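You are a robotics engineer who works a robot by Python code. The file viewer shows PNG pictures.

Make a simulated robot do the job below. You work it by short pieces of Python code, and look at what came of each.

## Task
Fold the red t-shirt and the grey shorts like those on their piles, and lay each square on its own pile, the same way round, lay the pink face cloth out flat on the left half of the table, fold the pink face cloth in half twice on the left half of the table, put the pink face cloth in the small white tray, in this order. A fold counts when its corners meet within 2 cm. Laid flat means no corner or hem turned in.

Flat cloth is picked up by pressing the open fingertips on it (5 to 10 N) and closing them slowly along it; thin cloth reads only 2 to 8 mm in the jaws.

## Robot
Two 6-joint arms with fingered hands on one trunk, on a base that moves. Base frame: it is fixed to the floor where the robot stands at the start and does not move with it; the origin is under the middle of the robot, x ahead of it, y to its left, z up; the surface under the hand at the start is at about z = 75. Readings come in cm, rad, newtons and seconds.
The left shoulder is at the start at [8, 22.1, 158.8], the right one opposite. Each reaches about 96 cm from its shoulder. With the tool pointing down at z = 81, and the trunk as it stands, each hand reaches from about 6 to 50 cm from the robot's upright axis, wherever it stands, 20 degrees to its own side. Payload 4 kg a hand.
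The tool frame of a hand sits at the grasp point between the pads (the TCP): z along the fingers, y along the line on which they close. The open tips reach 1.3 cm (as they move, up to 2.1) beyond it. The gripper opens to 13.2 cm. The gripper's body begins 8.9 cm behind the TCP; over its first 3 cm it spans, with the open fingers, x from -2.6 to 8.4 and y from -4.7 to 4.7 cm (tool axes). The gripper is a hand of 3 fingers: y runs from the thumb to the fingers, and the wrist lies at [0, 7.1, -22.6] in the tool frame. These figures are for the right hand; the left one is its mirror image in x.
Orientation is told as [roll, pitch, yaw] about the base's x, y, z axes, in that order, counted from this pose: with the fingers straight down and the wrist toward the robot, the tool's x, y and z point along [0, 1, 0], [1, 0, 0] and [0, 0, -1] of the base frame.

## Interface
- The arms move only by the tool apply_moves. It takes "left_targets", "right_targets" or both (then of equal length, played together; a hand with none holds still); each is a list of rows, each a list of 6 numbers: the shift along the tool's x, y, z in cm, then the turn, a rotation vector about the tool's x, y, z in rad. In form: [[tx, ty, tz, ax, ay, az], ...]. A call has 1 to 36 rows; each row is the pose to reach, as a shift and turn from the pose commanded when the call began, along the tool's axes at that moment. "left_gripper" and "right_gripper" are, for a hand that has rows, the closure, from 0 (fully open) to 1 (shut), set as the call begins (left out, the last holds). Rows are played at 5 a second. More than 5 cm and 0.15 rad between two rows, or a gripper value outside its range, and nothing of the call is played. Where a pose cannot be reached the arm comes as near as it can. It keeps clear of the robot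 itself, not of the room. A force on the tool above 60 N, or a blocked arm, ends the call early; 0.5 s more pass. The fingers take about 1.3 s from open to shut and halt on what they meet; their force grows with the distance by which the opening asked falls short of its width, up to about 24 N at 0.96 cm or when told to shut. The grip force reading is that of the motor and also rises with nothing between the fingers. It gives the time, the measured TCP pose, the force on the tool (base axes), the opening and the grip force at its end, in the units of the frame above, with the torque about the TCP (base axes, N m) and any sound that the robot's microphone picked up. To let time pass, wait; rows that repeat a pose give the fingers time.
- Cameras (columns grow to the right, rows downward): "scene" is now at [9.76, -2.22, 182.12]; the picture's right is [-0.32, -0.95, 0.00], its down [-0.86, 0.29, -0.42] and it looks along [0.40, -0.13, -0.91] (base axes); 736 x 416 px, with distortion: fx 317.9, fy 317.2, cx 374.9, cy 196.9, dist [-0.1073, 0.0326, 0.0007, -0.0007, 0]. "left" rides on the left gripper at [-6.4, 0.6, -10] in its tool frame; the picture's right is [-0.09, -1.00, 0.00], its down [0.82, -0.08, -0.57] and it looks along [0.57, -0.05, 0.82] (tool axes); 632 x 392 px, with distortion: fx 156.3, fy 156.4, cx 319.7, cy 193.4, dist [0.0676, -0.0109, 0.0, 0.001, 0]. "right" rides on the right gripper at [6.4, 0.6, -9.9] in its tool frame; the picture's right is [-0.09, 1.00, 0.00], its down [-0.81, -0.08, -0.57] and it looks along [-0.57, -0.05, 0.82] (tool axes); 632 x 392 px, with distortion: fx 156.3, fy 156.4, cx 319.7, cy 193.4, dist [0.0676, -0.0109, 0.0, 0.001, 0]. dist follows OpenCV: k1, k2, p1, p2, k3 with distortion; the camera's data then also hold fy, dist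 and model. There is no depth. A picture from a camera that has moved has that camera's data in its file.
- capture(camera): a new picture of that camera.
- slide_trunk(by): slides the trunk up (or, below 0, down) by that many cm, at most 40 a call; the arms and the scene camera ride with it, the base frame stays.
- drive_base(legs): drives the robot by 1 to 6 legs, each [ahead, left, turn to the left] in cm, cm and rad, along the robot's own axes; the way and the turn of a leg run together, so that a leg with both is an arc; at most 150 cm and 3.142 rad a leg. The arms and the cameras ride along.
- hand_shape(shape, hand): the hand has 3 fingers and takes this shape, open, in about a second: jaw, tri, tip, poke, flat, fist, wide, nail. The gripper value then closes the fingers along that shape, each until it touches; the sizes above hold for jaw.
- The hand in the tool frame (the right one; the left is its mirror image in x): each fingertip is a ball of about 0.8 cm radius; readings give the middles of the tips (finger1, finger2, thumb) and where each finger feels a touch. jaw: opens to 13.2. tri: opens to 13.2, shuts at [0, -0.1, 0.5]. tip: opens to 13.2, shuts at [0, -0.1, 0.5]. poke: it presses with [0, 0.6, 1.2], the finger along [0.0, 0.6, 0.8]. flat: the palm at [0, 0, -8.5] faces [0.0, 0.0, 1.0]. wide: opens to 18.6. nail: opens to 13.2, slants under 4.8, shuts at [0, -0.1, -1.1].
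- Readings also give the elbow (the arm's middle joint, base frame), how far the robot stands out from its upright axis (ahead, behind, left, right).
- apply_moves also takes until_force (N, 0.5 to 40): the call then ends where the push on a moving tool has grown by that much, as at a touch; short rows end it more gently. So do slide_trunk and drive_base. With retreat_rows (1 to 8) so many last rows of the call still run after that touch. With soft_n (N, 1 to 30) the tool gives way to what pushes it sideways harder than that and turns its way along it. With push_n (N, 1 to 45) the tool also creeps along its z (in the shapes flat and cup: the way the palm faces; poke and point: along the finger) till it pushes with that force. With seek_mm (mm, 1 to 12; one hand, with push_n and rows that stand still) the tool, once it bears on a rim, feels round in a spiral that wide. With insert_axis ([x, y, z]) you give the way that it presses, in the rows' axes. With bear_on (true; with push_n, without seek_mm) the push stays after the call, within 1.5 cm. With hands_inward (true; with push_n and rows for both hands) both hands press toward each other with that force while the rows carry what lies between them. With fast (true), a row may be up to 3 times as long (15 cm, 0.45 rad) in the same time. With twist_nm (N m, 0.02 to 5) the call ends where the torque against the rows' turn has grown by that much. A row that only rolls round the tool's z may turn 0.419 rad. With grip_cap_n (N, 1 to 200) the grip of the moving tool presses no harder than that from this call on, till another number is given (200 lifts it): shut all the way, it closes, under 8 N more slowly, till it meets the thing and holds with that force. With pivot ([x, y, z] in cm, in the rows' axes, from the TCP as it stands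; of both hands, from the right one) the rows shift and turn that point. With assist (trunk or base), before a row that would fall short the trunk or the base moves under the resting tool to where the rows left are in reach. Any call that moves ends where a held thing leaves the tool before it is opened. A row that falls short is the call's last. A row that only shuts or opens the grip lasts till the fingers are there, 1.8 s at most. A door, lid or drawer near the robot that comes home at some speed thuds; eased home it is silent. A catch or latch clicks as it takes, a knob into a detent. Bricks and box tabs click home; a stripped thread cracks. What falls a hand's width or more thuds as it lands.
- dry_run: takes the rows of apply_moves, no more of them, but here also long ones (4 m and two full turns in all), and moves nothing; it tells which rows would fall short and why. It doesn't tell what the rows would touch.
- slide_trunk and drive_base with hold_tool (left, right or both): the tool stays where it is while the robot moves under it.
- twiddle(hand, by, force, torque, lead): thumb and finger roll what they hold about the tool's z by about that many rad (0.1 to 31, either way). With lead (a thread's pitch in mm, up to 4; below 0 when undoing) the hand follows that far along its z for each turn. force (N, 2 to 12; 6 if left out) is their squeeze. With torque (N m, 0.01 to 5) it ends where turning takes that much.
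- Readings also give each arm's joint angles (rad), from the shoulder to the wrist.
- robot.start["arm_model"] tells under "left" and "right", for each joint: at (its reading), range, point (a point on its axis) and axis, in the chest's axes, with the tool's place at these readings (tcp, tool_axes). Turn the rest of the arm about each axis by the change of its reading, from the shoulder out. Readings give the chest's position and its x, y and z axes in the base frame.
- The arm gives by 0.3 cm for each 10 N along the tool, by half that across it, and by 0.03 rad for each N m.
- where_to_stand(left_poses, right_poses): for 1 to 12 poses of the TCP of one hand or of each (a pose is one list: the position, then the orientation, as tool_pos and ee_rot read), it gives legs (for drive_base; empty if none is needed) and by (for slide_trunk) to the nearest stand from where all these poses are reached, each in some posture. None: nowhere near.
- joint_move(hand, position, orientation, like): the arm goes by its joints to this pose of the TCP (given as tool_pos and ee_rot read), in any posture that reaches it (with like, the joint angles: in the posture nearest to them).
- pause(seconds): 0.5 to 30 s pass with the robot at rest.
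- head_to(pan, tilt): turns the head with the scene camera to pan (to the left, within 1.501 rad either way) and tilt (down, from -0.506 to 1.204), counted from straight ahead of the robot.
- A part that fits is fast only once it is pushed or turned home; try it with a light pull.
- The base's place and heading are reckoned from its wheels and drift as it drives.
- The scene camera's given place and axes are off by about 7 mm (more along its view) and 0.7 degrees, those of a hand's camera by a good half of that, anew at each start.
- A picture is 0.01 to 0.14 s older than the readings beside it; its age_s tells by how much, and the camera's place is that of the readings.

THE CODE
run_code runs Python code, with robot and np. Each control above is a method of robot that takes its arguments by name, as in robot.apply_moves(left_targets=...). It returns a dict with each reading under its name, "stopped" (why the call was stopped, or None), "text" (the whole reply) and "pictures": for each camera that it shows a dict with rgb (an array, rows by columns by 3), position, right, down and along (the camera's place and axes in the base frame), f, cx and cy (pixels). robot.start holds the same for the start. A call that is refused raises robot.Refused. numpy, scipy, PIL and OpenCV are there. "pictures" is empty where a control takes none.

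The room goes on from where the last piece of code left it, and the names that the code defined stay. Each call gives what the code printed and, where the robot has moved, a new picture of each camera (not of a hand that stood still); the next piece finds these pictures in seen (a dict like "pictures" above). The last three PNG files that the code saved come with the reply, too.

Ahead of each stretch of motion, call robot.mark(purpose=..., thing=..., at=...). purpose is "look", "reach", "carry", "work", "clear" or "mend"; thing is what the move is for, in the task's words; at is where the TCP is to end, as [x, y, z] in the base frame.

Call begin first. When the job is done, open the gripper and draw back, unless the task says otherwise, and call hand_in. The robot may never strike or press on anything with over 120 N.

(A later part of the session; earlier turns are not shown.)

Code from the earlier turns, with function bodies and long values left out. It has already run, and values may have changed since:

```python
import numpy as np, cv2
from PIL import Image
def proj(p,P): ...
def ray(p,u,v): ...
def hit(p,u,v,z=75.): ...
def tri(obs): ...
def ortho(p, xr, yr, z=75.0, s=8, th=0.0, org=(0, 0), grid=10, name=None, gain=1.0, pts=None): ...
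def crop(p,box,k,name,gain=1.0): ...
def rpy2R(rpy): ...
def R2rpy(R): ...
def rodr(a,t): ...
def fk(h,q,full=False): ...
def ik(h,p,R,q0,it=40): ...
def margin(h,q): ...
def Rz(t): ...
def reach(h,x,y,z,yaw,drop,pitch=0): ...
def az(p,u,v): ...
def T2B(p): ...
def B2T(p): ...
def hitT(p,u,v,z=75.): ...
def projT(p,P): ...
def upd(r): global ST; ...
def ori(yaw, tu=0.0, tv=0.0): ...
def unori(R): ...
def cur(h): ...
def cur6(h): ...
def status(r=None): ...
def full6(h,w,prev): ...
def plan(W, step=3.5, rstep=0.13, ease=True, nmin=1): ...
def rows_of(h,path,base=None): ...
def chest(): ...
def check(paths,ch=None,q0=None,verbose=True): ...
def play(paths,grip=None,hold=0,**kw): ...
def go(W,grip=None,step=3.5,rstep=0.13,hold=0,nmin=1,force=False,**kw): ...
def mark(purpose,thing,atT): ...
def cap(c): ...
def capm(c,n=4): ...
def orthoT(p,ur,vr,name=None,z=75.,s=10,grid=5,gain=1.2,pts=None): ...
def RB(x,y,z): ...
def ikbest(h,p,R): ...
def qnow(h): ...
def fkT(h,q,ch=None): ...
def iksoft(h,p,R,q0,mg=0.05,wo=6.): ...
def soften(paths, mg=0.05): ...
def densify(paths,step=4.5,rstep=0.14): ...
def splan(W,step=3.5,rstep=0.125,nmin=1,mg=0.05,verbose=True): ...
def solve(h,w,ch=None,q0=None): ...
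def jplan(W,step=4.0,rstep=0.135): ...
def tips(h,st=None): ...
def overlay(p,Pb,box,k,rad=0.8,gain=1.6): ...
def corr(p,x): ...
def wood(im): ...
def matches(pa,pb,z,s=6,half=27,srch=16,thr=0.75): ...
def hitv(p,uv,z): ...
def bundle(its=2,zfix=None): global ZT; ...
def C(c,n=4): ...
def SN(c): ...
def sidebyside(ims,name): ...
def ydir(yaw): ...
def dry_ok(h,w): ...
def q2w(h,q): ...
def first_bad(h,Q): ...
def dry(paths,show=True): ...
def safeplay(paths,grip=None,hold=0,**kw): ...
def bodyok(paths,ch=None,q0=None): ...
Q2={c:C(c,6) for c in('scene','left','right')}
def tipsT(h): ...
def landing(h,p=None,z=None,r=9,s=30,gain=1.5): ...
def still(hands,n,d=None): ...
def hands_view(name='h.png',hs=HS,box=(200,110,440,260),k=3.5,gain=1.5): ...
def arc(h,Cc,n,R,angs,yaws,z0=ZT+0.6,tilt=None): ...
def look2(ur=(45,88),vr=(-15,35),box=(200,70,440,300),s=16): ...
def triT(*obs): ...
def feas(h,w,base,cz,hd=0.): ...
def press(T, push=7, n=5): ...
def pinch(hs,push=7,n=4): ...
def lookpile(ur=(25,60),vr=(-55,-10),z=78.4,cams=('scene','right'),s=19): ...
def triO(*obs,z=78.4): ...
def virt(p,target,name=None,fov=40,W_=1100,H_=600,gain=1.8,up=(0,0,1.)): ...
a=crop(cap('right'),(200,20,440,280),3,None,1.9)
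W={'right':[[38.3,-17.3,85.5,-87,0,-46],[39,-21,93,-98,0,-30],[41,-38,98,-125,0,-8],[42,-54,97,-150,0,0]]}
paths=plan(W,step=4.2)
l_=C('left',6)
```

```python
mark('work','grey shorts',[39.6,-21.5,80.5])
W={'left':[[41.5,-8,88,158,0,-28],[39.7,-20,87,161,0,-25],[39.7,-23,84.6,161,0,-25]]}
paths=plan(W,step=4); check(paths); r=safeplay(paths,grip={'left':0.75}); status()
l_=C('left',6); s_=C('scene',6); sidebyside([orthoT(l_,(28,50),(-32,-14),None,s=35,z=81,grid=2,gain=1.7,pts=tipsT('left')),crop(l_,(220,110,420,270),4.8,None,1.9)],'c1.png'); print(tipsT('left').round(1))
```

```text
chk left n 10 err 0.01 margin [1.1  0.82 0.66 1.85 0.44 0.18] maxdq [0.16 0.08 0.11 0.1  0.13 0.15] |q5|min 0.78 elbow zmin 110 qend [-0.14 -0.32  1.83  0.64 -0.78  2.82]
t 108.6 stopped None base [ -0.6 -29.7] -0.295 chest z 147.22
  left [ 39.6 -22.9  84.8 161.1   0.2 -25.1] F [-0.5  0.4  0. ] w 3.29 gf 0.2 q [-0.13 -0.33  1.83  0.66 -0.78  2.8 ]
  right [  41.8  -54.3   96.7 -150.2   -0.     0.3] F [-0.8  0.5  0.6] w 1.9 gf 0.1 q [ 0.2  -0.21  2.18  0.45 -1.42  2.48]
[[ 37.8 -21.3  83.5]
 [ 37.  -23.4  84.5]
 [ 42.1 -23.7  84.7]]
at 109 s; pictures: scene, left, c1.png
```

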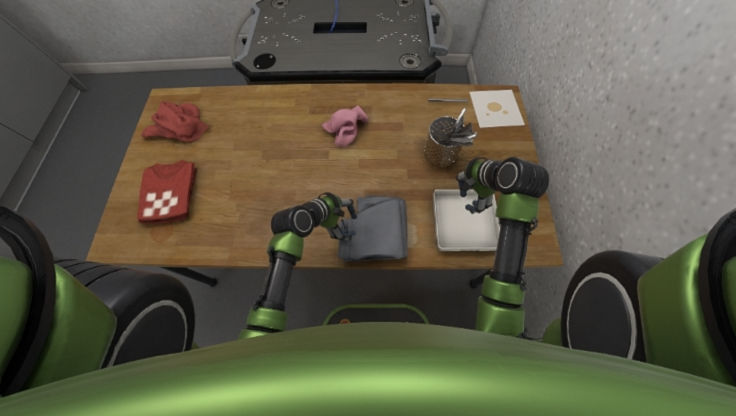

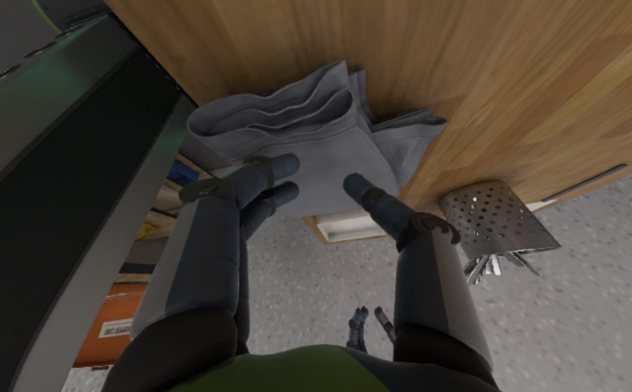

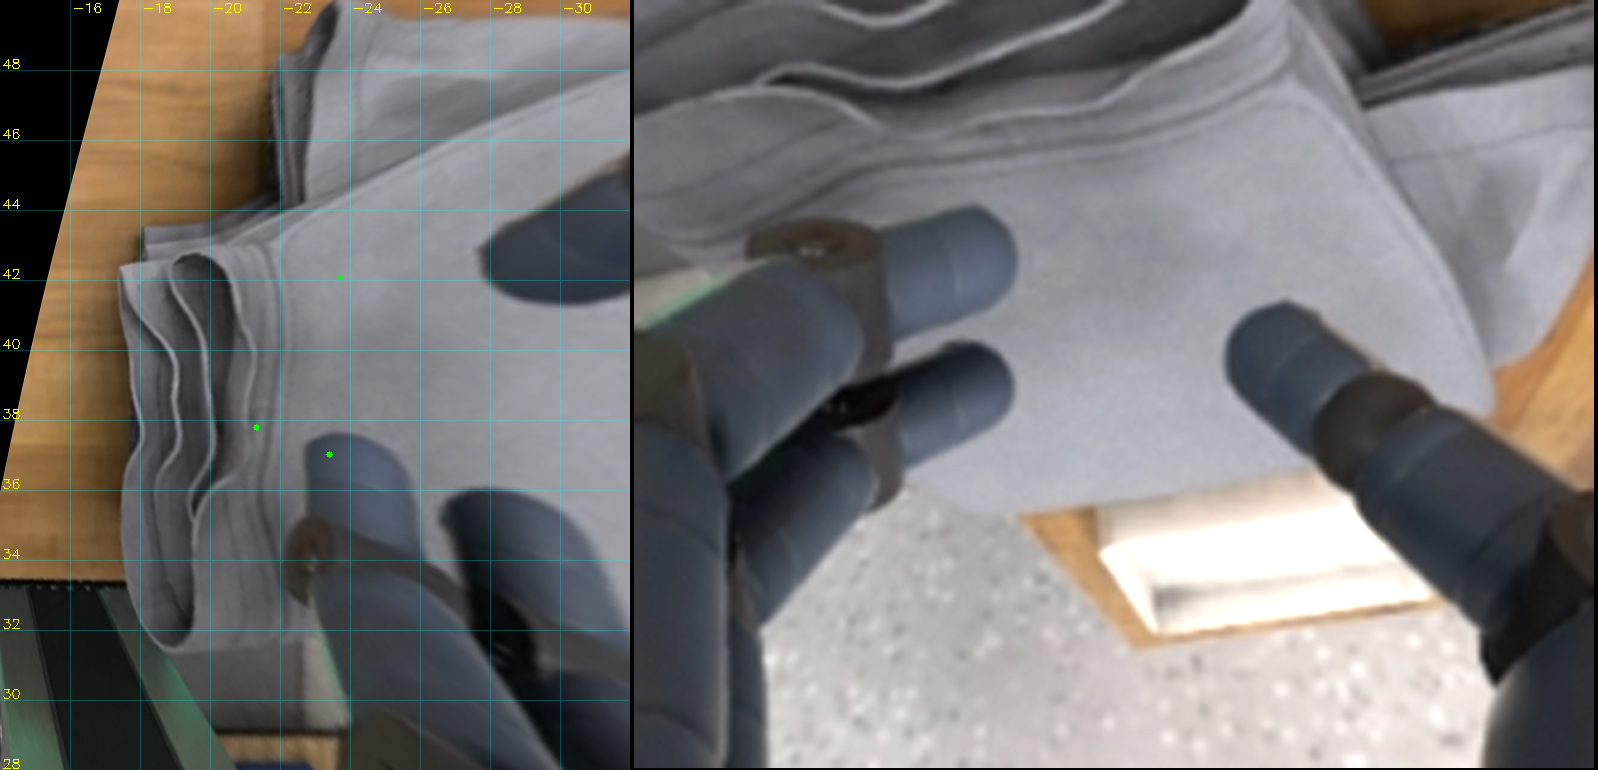

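```python
W={'left':[[39.4,-24.2,82.2,160,-10,-22],[39.3,-22.6,81.2,160,-10,-22],[39.3,-20.6,80.7,160,-10,-22],[39.3,-20.2,79.4,160,-10,-22]]}
paths=plan(W,step=1.0); check(paths); r=safeplay(paths,until_force=5); status(); print(tipsT('left').round(1))
a=crop(cap('left'),(190,70,440,260),3.5,None,1.9)
r=play(plan({'left':[[39.4,-19.8,82,160,-10,-22],[40,-17,86,160,-5,-25]]},step=3)); status()
sidebyside([a,crop(C('left'),(190,70,440,260),3.5,None,1.9)],'c1.png')
```

```text
chk left n 11 err 0.02 margin [1.68 0.84 0.75 2.21 1.07 0.07] maxdq [0.03 0.04 0.04 0.04 0.05 0.05] |q5|min 0.78 elbow zmin 110 qend [-0.05 -0.21  1.62  0.65 -0.92  2.73]
STOPPED stopped in row 11 (left hand): the force on the tool changed by as much as was asked; the commanded pose now lies on the row's line, as far along as the tool got
t 112.7 stopped stopped in row 11 (left hand): the force on the tool changed by as much as was asked; the commanded pose now lies on the row's line, as far along as the tool got base [ -0.6 -29.7] -0.295 chest z 147.22
  left [ 39.4 -20.2  80.  160.   -9.9 -22.1] F [ 0.2 -1.6  3.2] w 3.24 gf 0.1 q [-0.04 -0.22  1.64  0.65 -0.93  2.73]
  right [  41.8  -54.3   96.7 -150.2   -0.     0.3] F [ 0.5 -1.2  0.5] w 1.9 gf 0.1 q [ 0.2  -0.21  2.18  0.45 -1.42  2.48]
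[[ 37.5 -18.5  79. ]
 [ 36.7 -20.6  80.1]
 [ 41.8 -21.3  79.5]]
t 114.0 stopped None base [ -0.6 -29.7] -0.295 chest z 147.22
  left [ 40.  -17.   86.  160.2  -5.4 -24.6] F [ 0.1  1.1 -1. ] w 3.22 gf 0.1 q [ 0.1  -0.27  1.83  0.73 -1.06  2.66]
  right [  41.8  -54.3   96.7 -150.2   -0.     0.3] F [ 0.9 -0.2 -0.1] w 1.9 gf 0.0 q [ 0.2  -0.21  2.18  0.45 -1.42  2.48]
at 114 s; pictures: scene, left, c1.png
```

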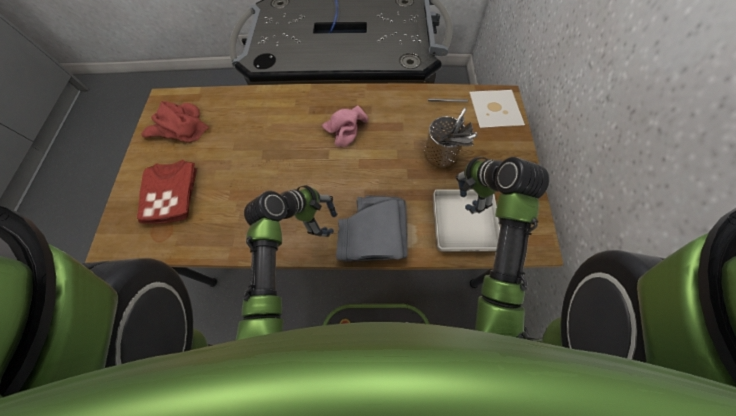

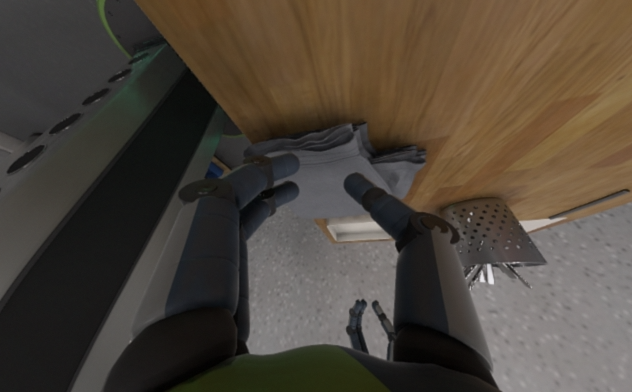

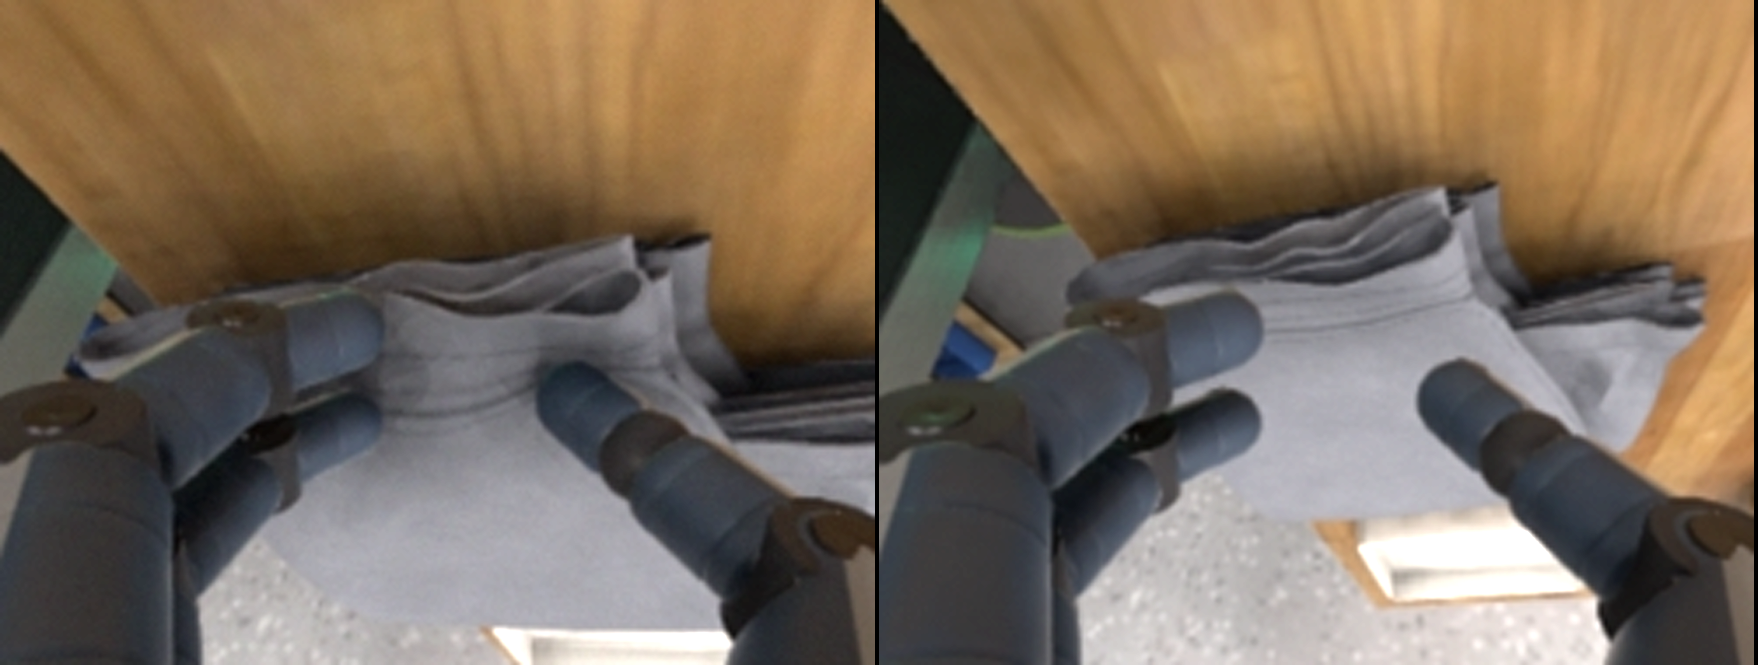

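```python
s_=C('scene',8); l_=C('left',6)
model=[(30.4,-20.3),(43.7,-20.2),(50.4,-25.3),(52,-26.8),(50.3,-39.2),(31.3,-39.4)]
sidebyside([orthoT(s_,(25,58),(-46,-12),None,s=24,z=79.3,gain=1.5,pts=model),virt(l_,[39,-21,80],fov=60,W_=850,H_=600,gain=2.2)],'c1.png')
sidebyside([orthoT(Q2['scene'],(70,102),(28,66),None,s=22,z=77,gain=1.6),orthoT(s_,(70,102),(28,66),None,s=22,z=77,gain=1.6)],'c2.png')
```

```text
at 114 s; pictures: c1.png, c2.png
```

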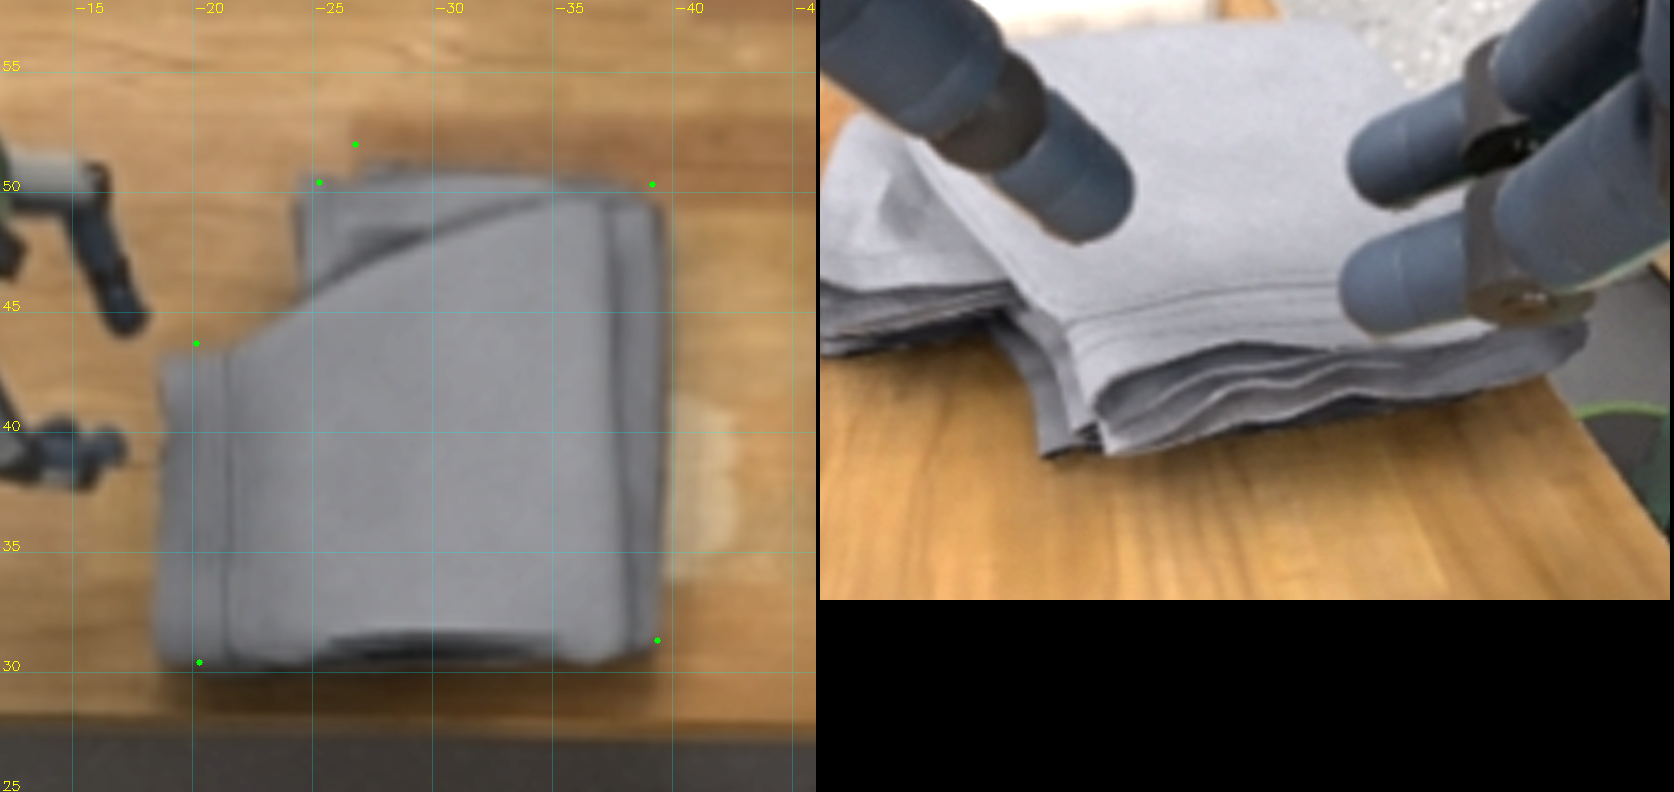

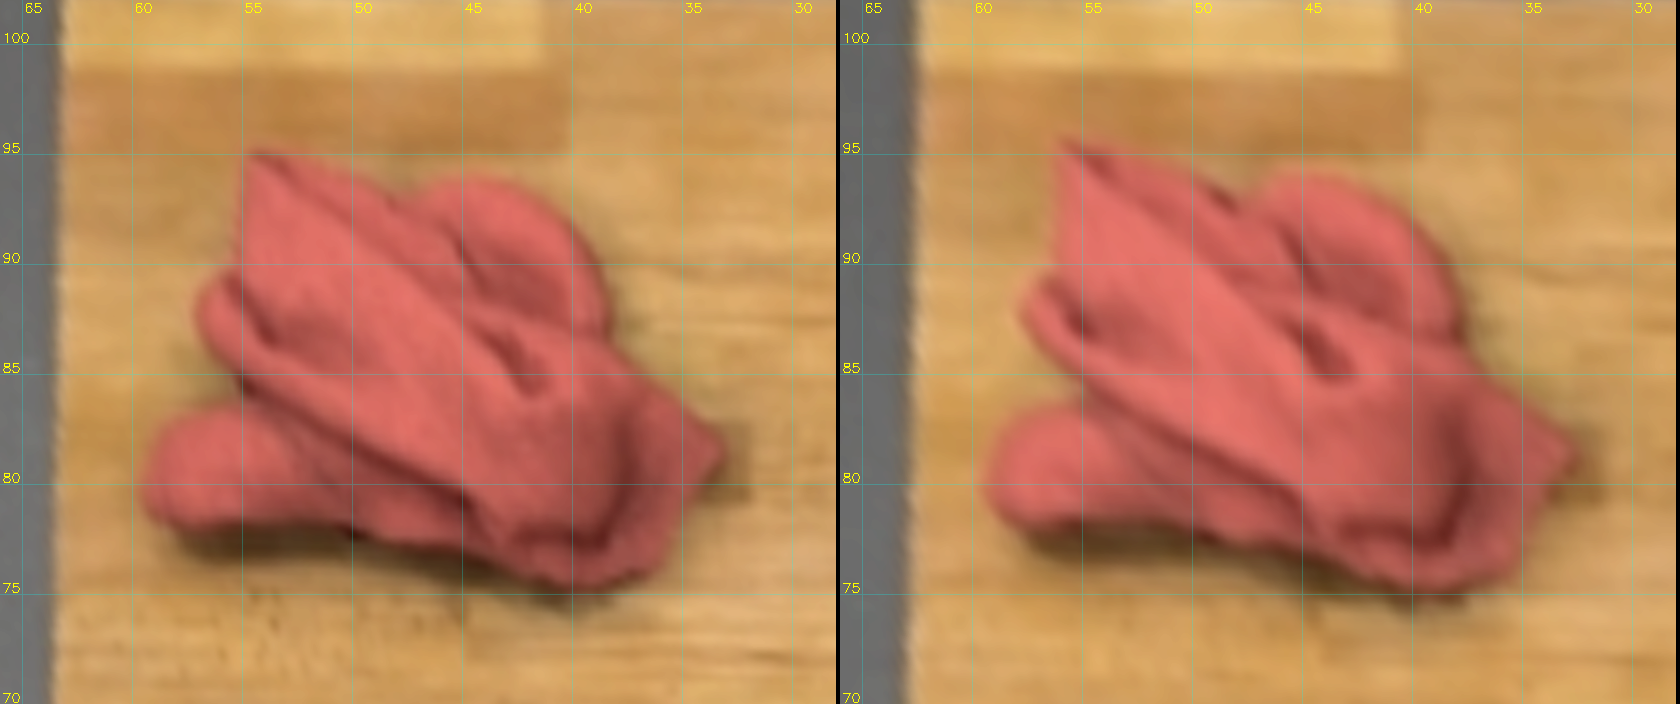

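```python
mark('work','grey shorts',[40,-30.5,81])
W={'left':[[40.2,-26,85,155,-8,-22],[40.2,-28.5,82.6,153,-8,-22]]}
paths=plan(W,step=3); check(paths); r=safeplay(paths,grip={'left':0.55}); print(tipsT('left').round(1))
r=play(plan({'left':[[40.2,-28.5,79.6,153,-8,-22]]},step=0.6,ease=False),until_force=2.5); status(); print(tipsT('left').round(1))
```

```text
chk left n 6 err 0.01 margin [1.57 0.89 0.73 2.18 0.96 0.1 ] maxdq [0.1  0.02 0.06 0.05 0.06 0.07] |q5|min 0.84 elbow zmin 110 qend [-0.3  -0.18  1.68  0.57 -0.84  2.88]
[[ 37.5 -26.1  81.7]
 [ 36.4 -28.   82.7]
 [ 43.7 -30.5  82.6]]
STOPPED stopped in row 6 (left hand): the force on the tool changed by as much as was asked; the commanded pose now lies on the row's line, as far along as the tool got
t 117.4 stopped stopped in row 6 (left hand): the force on the tool changed by as much as was asked; the commanded pose now lies on the row's line, as far along as the tool got base [ -0.6 -29.7] -0.295 chest z 147.22
  left [ 40.1 -28.5  80.9 152.7  -8.2 -22.2] F [1.1 0.2 2.9] w 5.9 gf 0.0 q [-0.3  -0.18  1.61  0.62 -0.79  2.83]
  right [  41.8  -54.3   96.7 -150.2   -0.     0.3] F [-0.8 -0.6 -0.1] w 1.9 gf 0.2 q [ 0.2  -0.21  2.18  0.45 -1.42  2.48]
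[[ 37.2 -26.1  79.8]
 [ 36.2 -28.   80.8]
 [ 43.5 -30.5  80.6]]
at 117 s; pictures: scene, left
```

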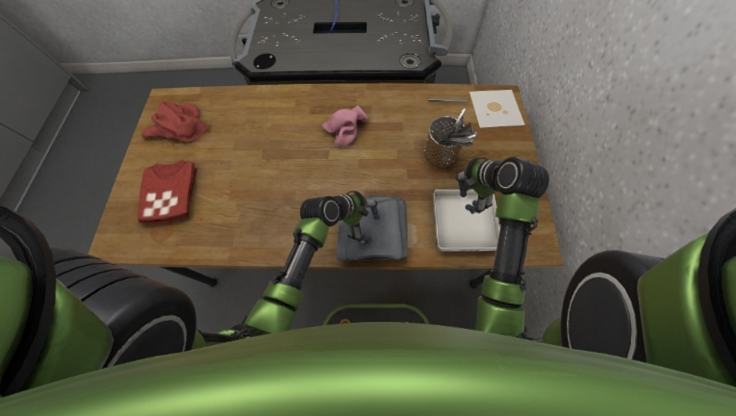

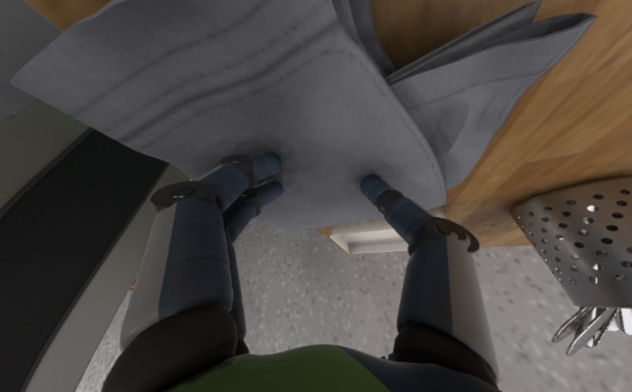

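```python
p=cur6('left')
W={'left':[[40.1,-28.7,80.65,153,-13,-22],[40.4,-30.2,80.65,153,-13,-22]]}
r=play(plan(W,step=0.6)); status()
mark('clear','grey shorts',[44,-2,98])
W={'left':[[40.4,-29.9,84,153,-12,-22],[42,-20,92,152,-4,-15],[45,-2,98,150,0,0]]}
paths=plan(W,step=4.2); check(paths); r=safeplay(paths); status()
s_=C('scene',8); l_=C('left',6)
sidebyside([orthoT(s_,(25,58),(-46,-12),None,s=24,z=79.3,gain=1.5,pts=model),virt(l_,[39,-27,80],fov=45,W_=850,H_=600,gain=2.0)],'c1.png')
```

```text
t 118.7 stopped None base [ -0.6 -29.7] -0.295 chest z 147.22
  left [ 40.4 -30.2  80.6 153.  -13.  -21.7] F [-0.4  1.8  1.7] w 5.96 gf 0.0 q [-0.33 -0.11  1.55  0.58 -0.85  2.91]
  right [  41.8  -54.3   96.7 -150.2   -0.     0.3] F [0.3 0.2 0.5] w 1.9 gf 0.0 q [ 0.2  -0.21  2.18  0.45 -1.42  2.48]
 chk left n 11 err 0.02 margin [1.54 0.94 0.44 2.3  0.5  0.02] maxdq [0.08 0.03 0.13 0.03 0.08 0.08] |q5|min 0.85 elbow zmin 110 qend [ 0.29 -0.09  2.11  0.48 -1.5   2.43]
t 121.5 stopped None base [ -0.6 -29.7] -0.295 chest z 147.22
  left [ 44.9  -2.   97.8 150.    0.1  -0.1] F [-1.1 -0.6 -0.2] w 5.87 gf 0.1 q [ 0.3  -0.11  2.11  0.49 -1.5   2.41]
  right [  41.8  -54.3   96.8 -150.2    0.     0.2] F [ 0.6  0.3 -0.6] w 1.9 gf 0.1 q [ 0.2  -0.21  2.18  0.45 -1.42  2.48]
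at 121 s; pictures: scene, left, c1.png
```

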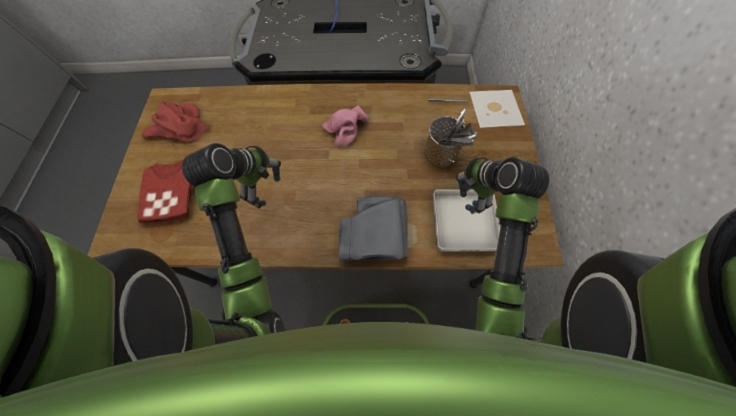

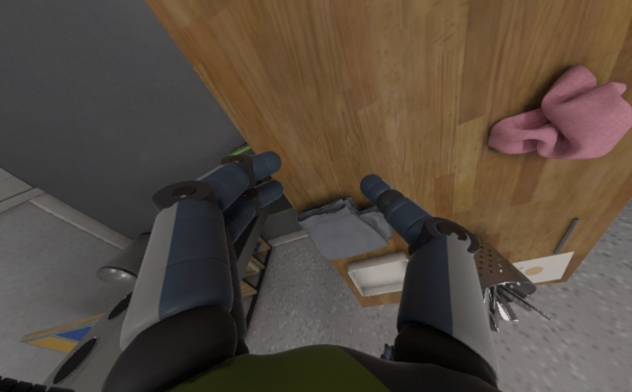

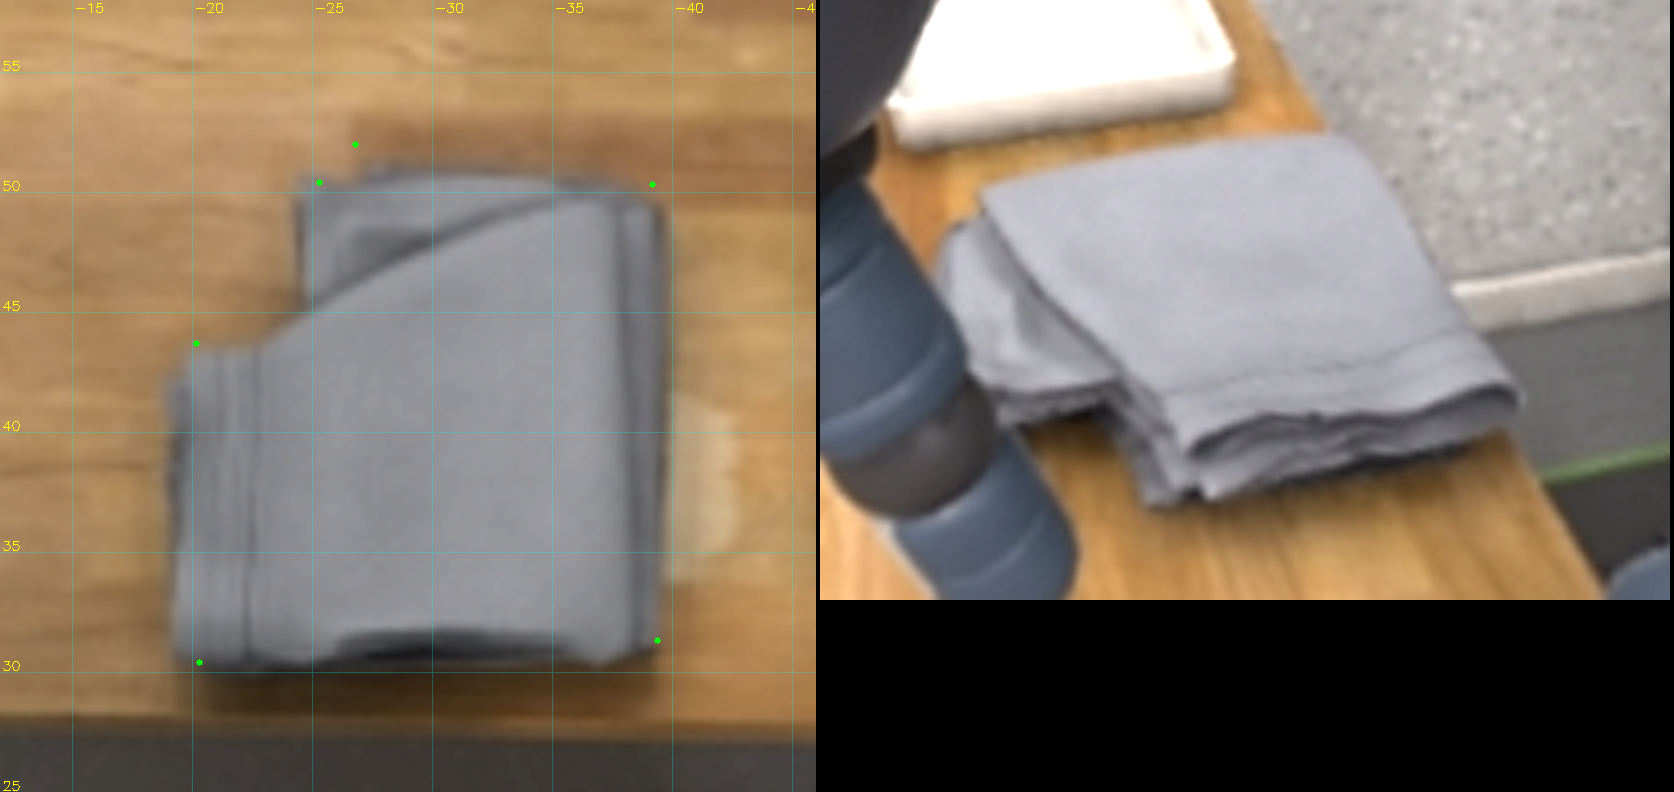

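```python
mark('reach','red t-shirt',[80,48,90])
r=upd(robot.drive_base(legs=[[19,52.5,0.008]])); 
r=upd(robot.slide_trunk(by=-9)); status()
s_=C('scene',8); orthoT(s_,(70,102),(28,66),'c2.png',s=30,z=78,gain=1.6);
```

```text
t 126.9 stopped None base [18.8 22.9] -0.291 chest z 138.1
  left [ 64.   50.9  89.  150.3  -0.1  -0.1] F [ 0.6  0.3 -0.1] w 5.87 gf 0.1 q [ 0.3  -0.1   2.11  0.49 -1.5   2.42]
  right [  61.1   -1.4   87.8 -150.     0.1    0.1] F [-0.1 -0.3  0.3] w 1.9 gf 0.1 q [ 0.2  -0.21  2.18  0.45 -1.42  2.48]
at 127 s; pictures: scene, right, left, c2.png
```

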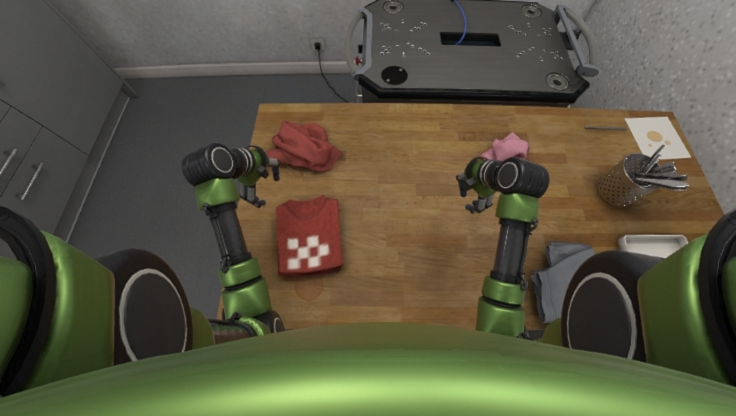

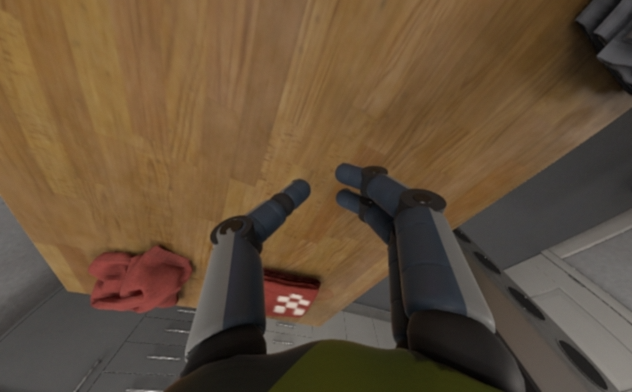

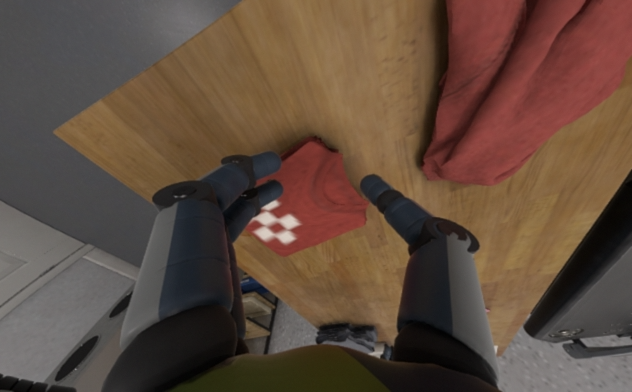

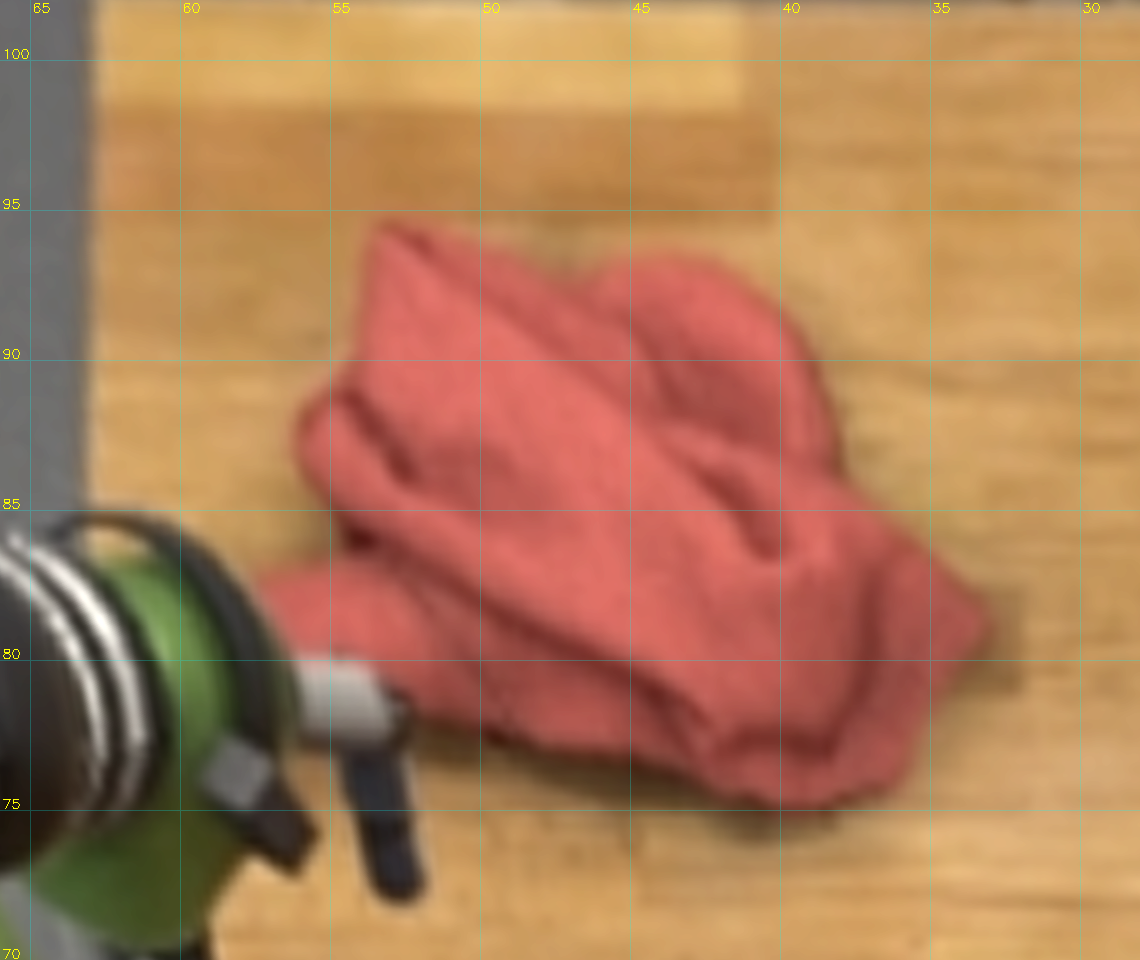

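```python
W={'left':[[74,49,94,152],[84,46,95,155]]}
paths=plan(W,step=4.2); check(paths); r=safeplay(paths,grip={'left':0.5}); status()
l_=C('left',8); 
def enh(im,lo=1,hi=99.5):
    # stretch the shading inside the red cloth
    f=im.astype(float); m=(f[...,0]>1.7*f[...,1])&(f[...,0]>30); g=f[...,0]
    a,b=np.percentile(g[m],[lo,hi]); g2=np.clip((g-a)/(b-a),0,1)*255
    out=f*0.6; out[m]=g2[m][:,None]; return out.astype(np.uint8)
im=crop(l_,(150,0,500,260),4.5,None,1.0); Image.fromarray(enh(im)).save('c1.png'); orthoT(l_,(70,100),(28,64),'c2.png',s=30,z=79,gain=2.0);
```

```text
chk left n 7 err 0.00 margin [1.59 1.1  0.46 2.39 0.45 0.32] maxdq [0.04 0.1  0.12 0.03 0.04 0.06] |q5|min 1.43 elbow zmin 100 qend [ 0.08  0.42  1.63  0.33 -1.43  2.68]
t 128.7 stopped None base [18.8 22.9] -0.291 chest z 138.16
  left [ 83.8  46.   95.  155.1  -0.2   0.1] F [-0.5 -0.6  0.1] w 6.51 gf 0.0 q [ 0.08  0.42  1.63  0.32 -1.42  2.68]
  right [  61.1   -1.4   87.8 -150.     0.1    0.1] F [ 0.4 -0.5  0.4] w 1.9 gf 0.0 q [ 0.2  -0.22  2.18  0.45 -1.42  2.48]
at 129 s; pictures: scene, left, c1.png, c2.png
```

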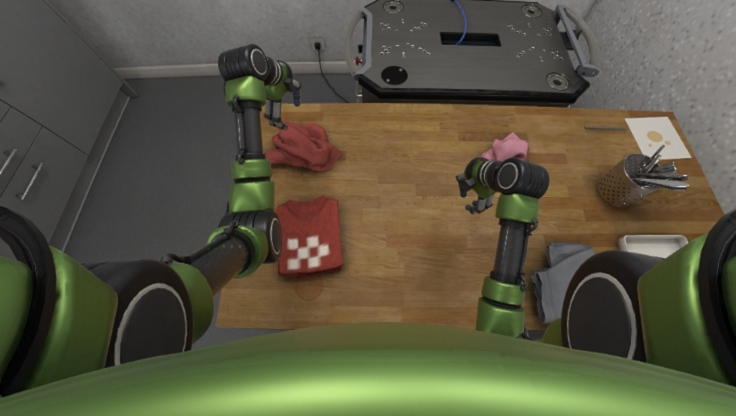

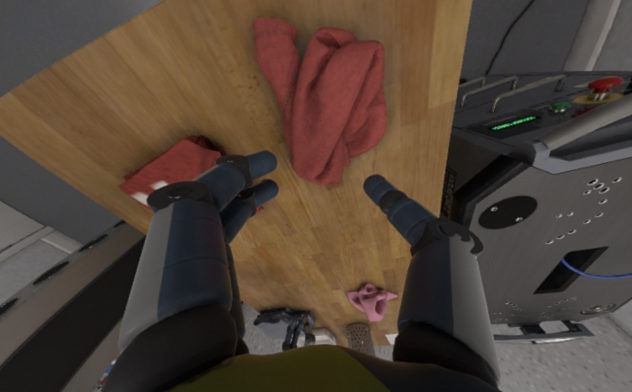

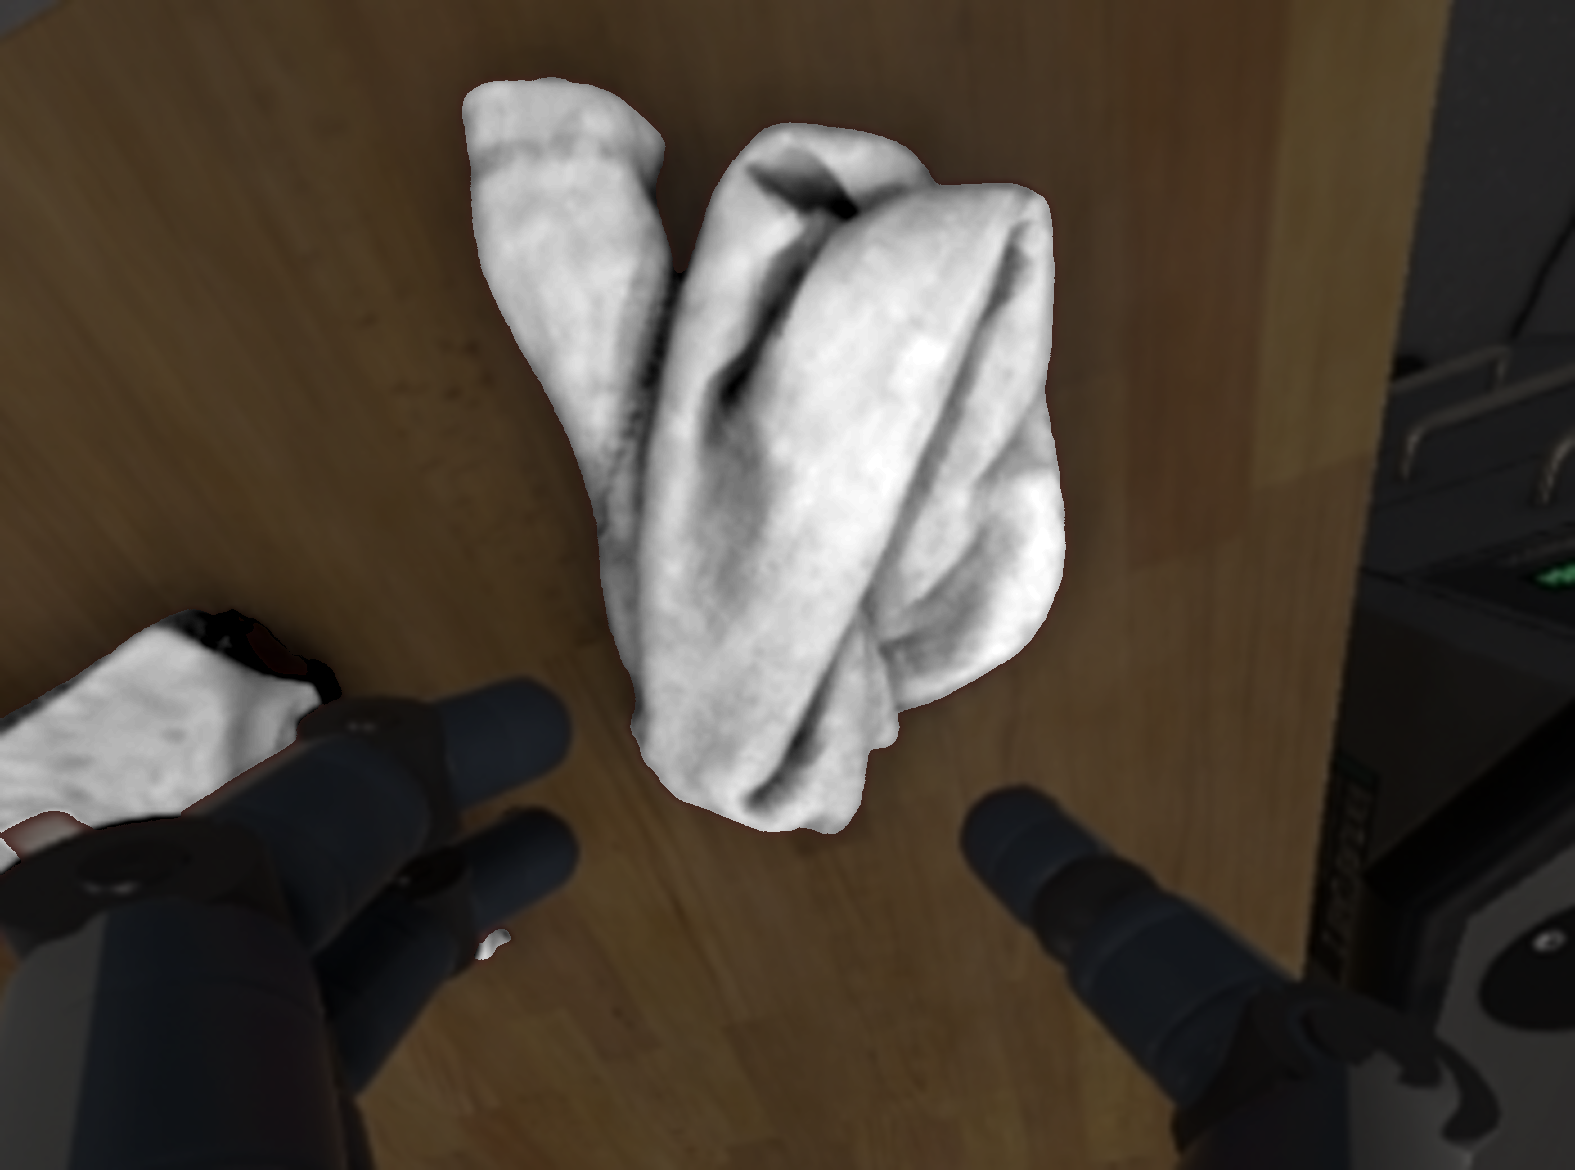

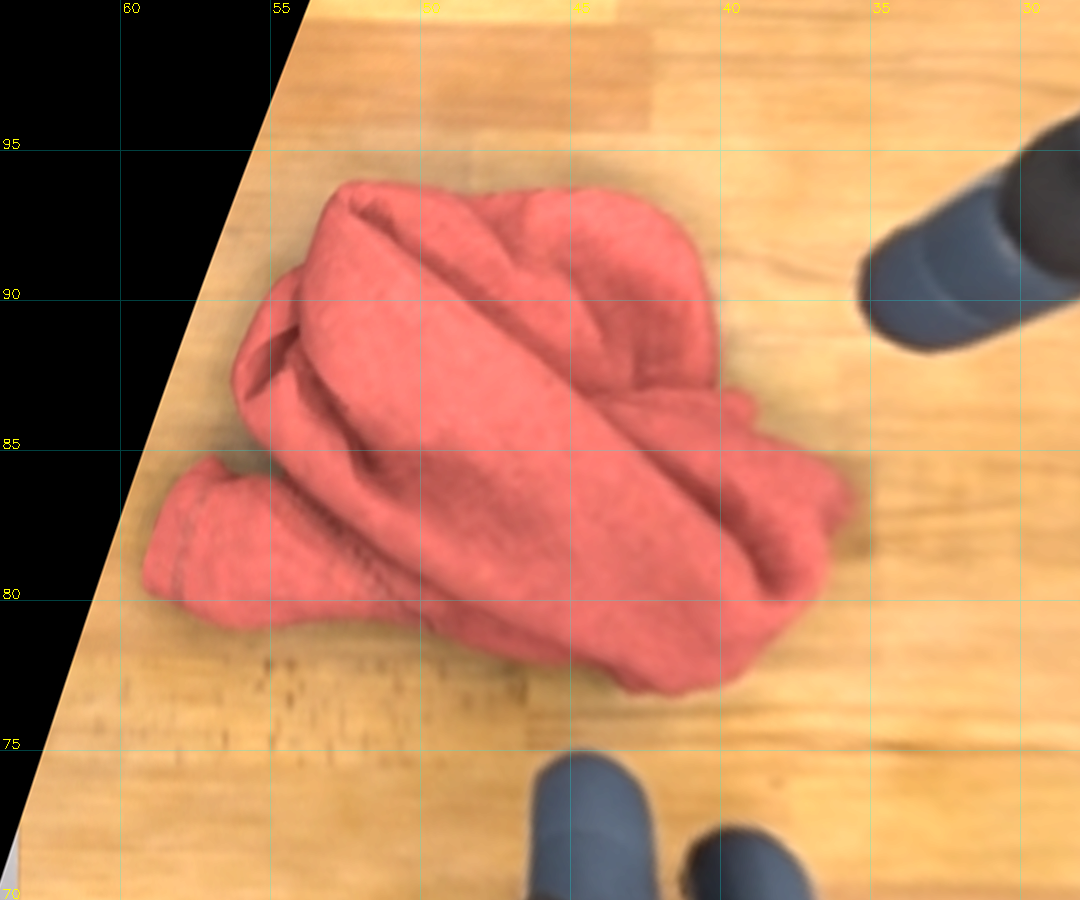

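```python
mark('reach','red t-shirt',[81.4,57.5,76.7])
W={'left':[[82,55,88,160],[81.4,57.5,84,162],[81.4,57.5,81,162]]}
paths=plan(W,step=3.5); check(paths); r=safeplay(paths,grip={'left':0.65}); status()
l2=C('left',6); sidebyside([landing('left',l2,z=77,r=9,s=40,gain=2),enh(crop(l2,(200,60,460,280),3.3,None,1))],'c1.png'); print(tipsT('left').round(1))
```

```text
chk left n 8 err 0.02 margin [1.57 1.48 0.94 2.44 0.58 0.33] maxdq [0.05 0.02 0.06 0.02 0.06 0.04] |q5|min 1.12 elbow zmin 104 qend [ 0.3   0.33  1.36  0.42 -1.12  2.45]
t 130.7 stopped None base [18.8 22.9] -0.291 chest z 138.16
  left [ 81.7  57.2  80.9 161.9   0.3   0. ] F [-0.   0.1  0. ] w 4.59 gf 0.1 q [ 0.3   0.33  1.34  0.43 -1.1   2.44]
  right [  61.1   -1.3   87.8 -150.     0.1    0.1] F [-0.2 -0.2  0.6] w 1.9 gf 0.1 q [ 0.2  -0.22  2.18  0.45 -1.42  2.48]
[[79.1 59.3 80.4]
 [78.4 57.1 80.4]
 [84.7 56.2 80.5]]
at 131 s; pictures: scene, left, c1.png
```

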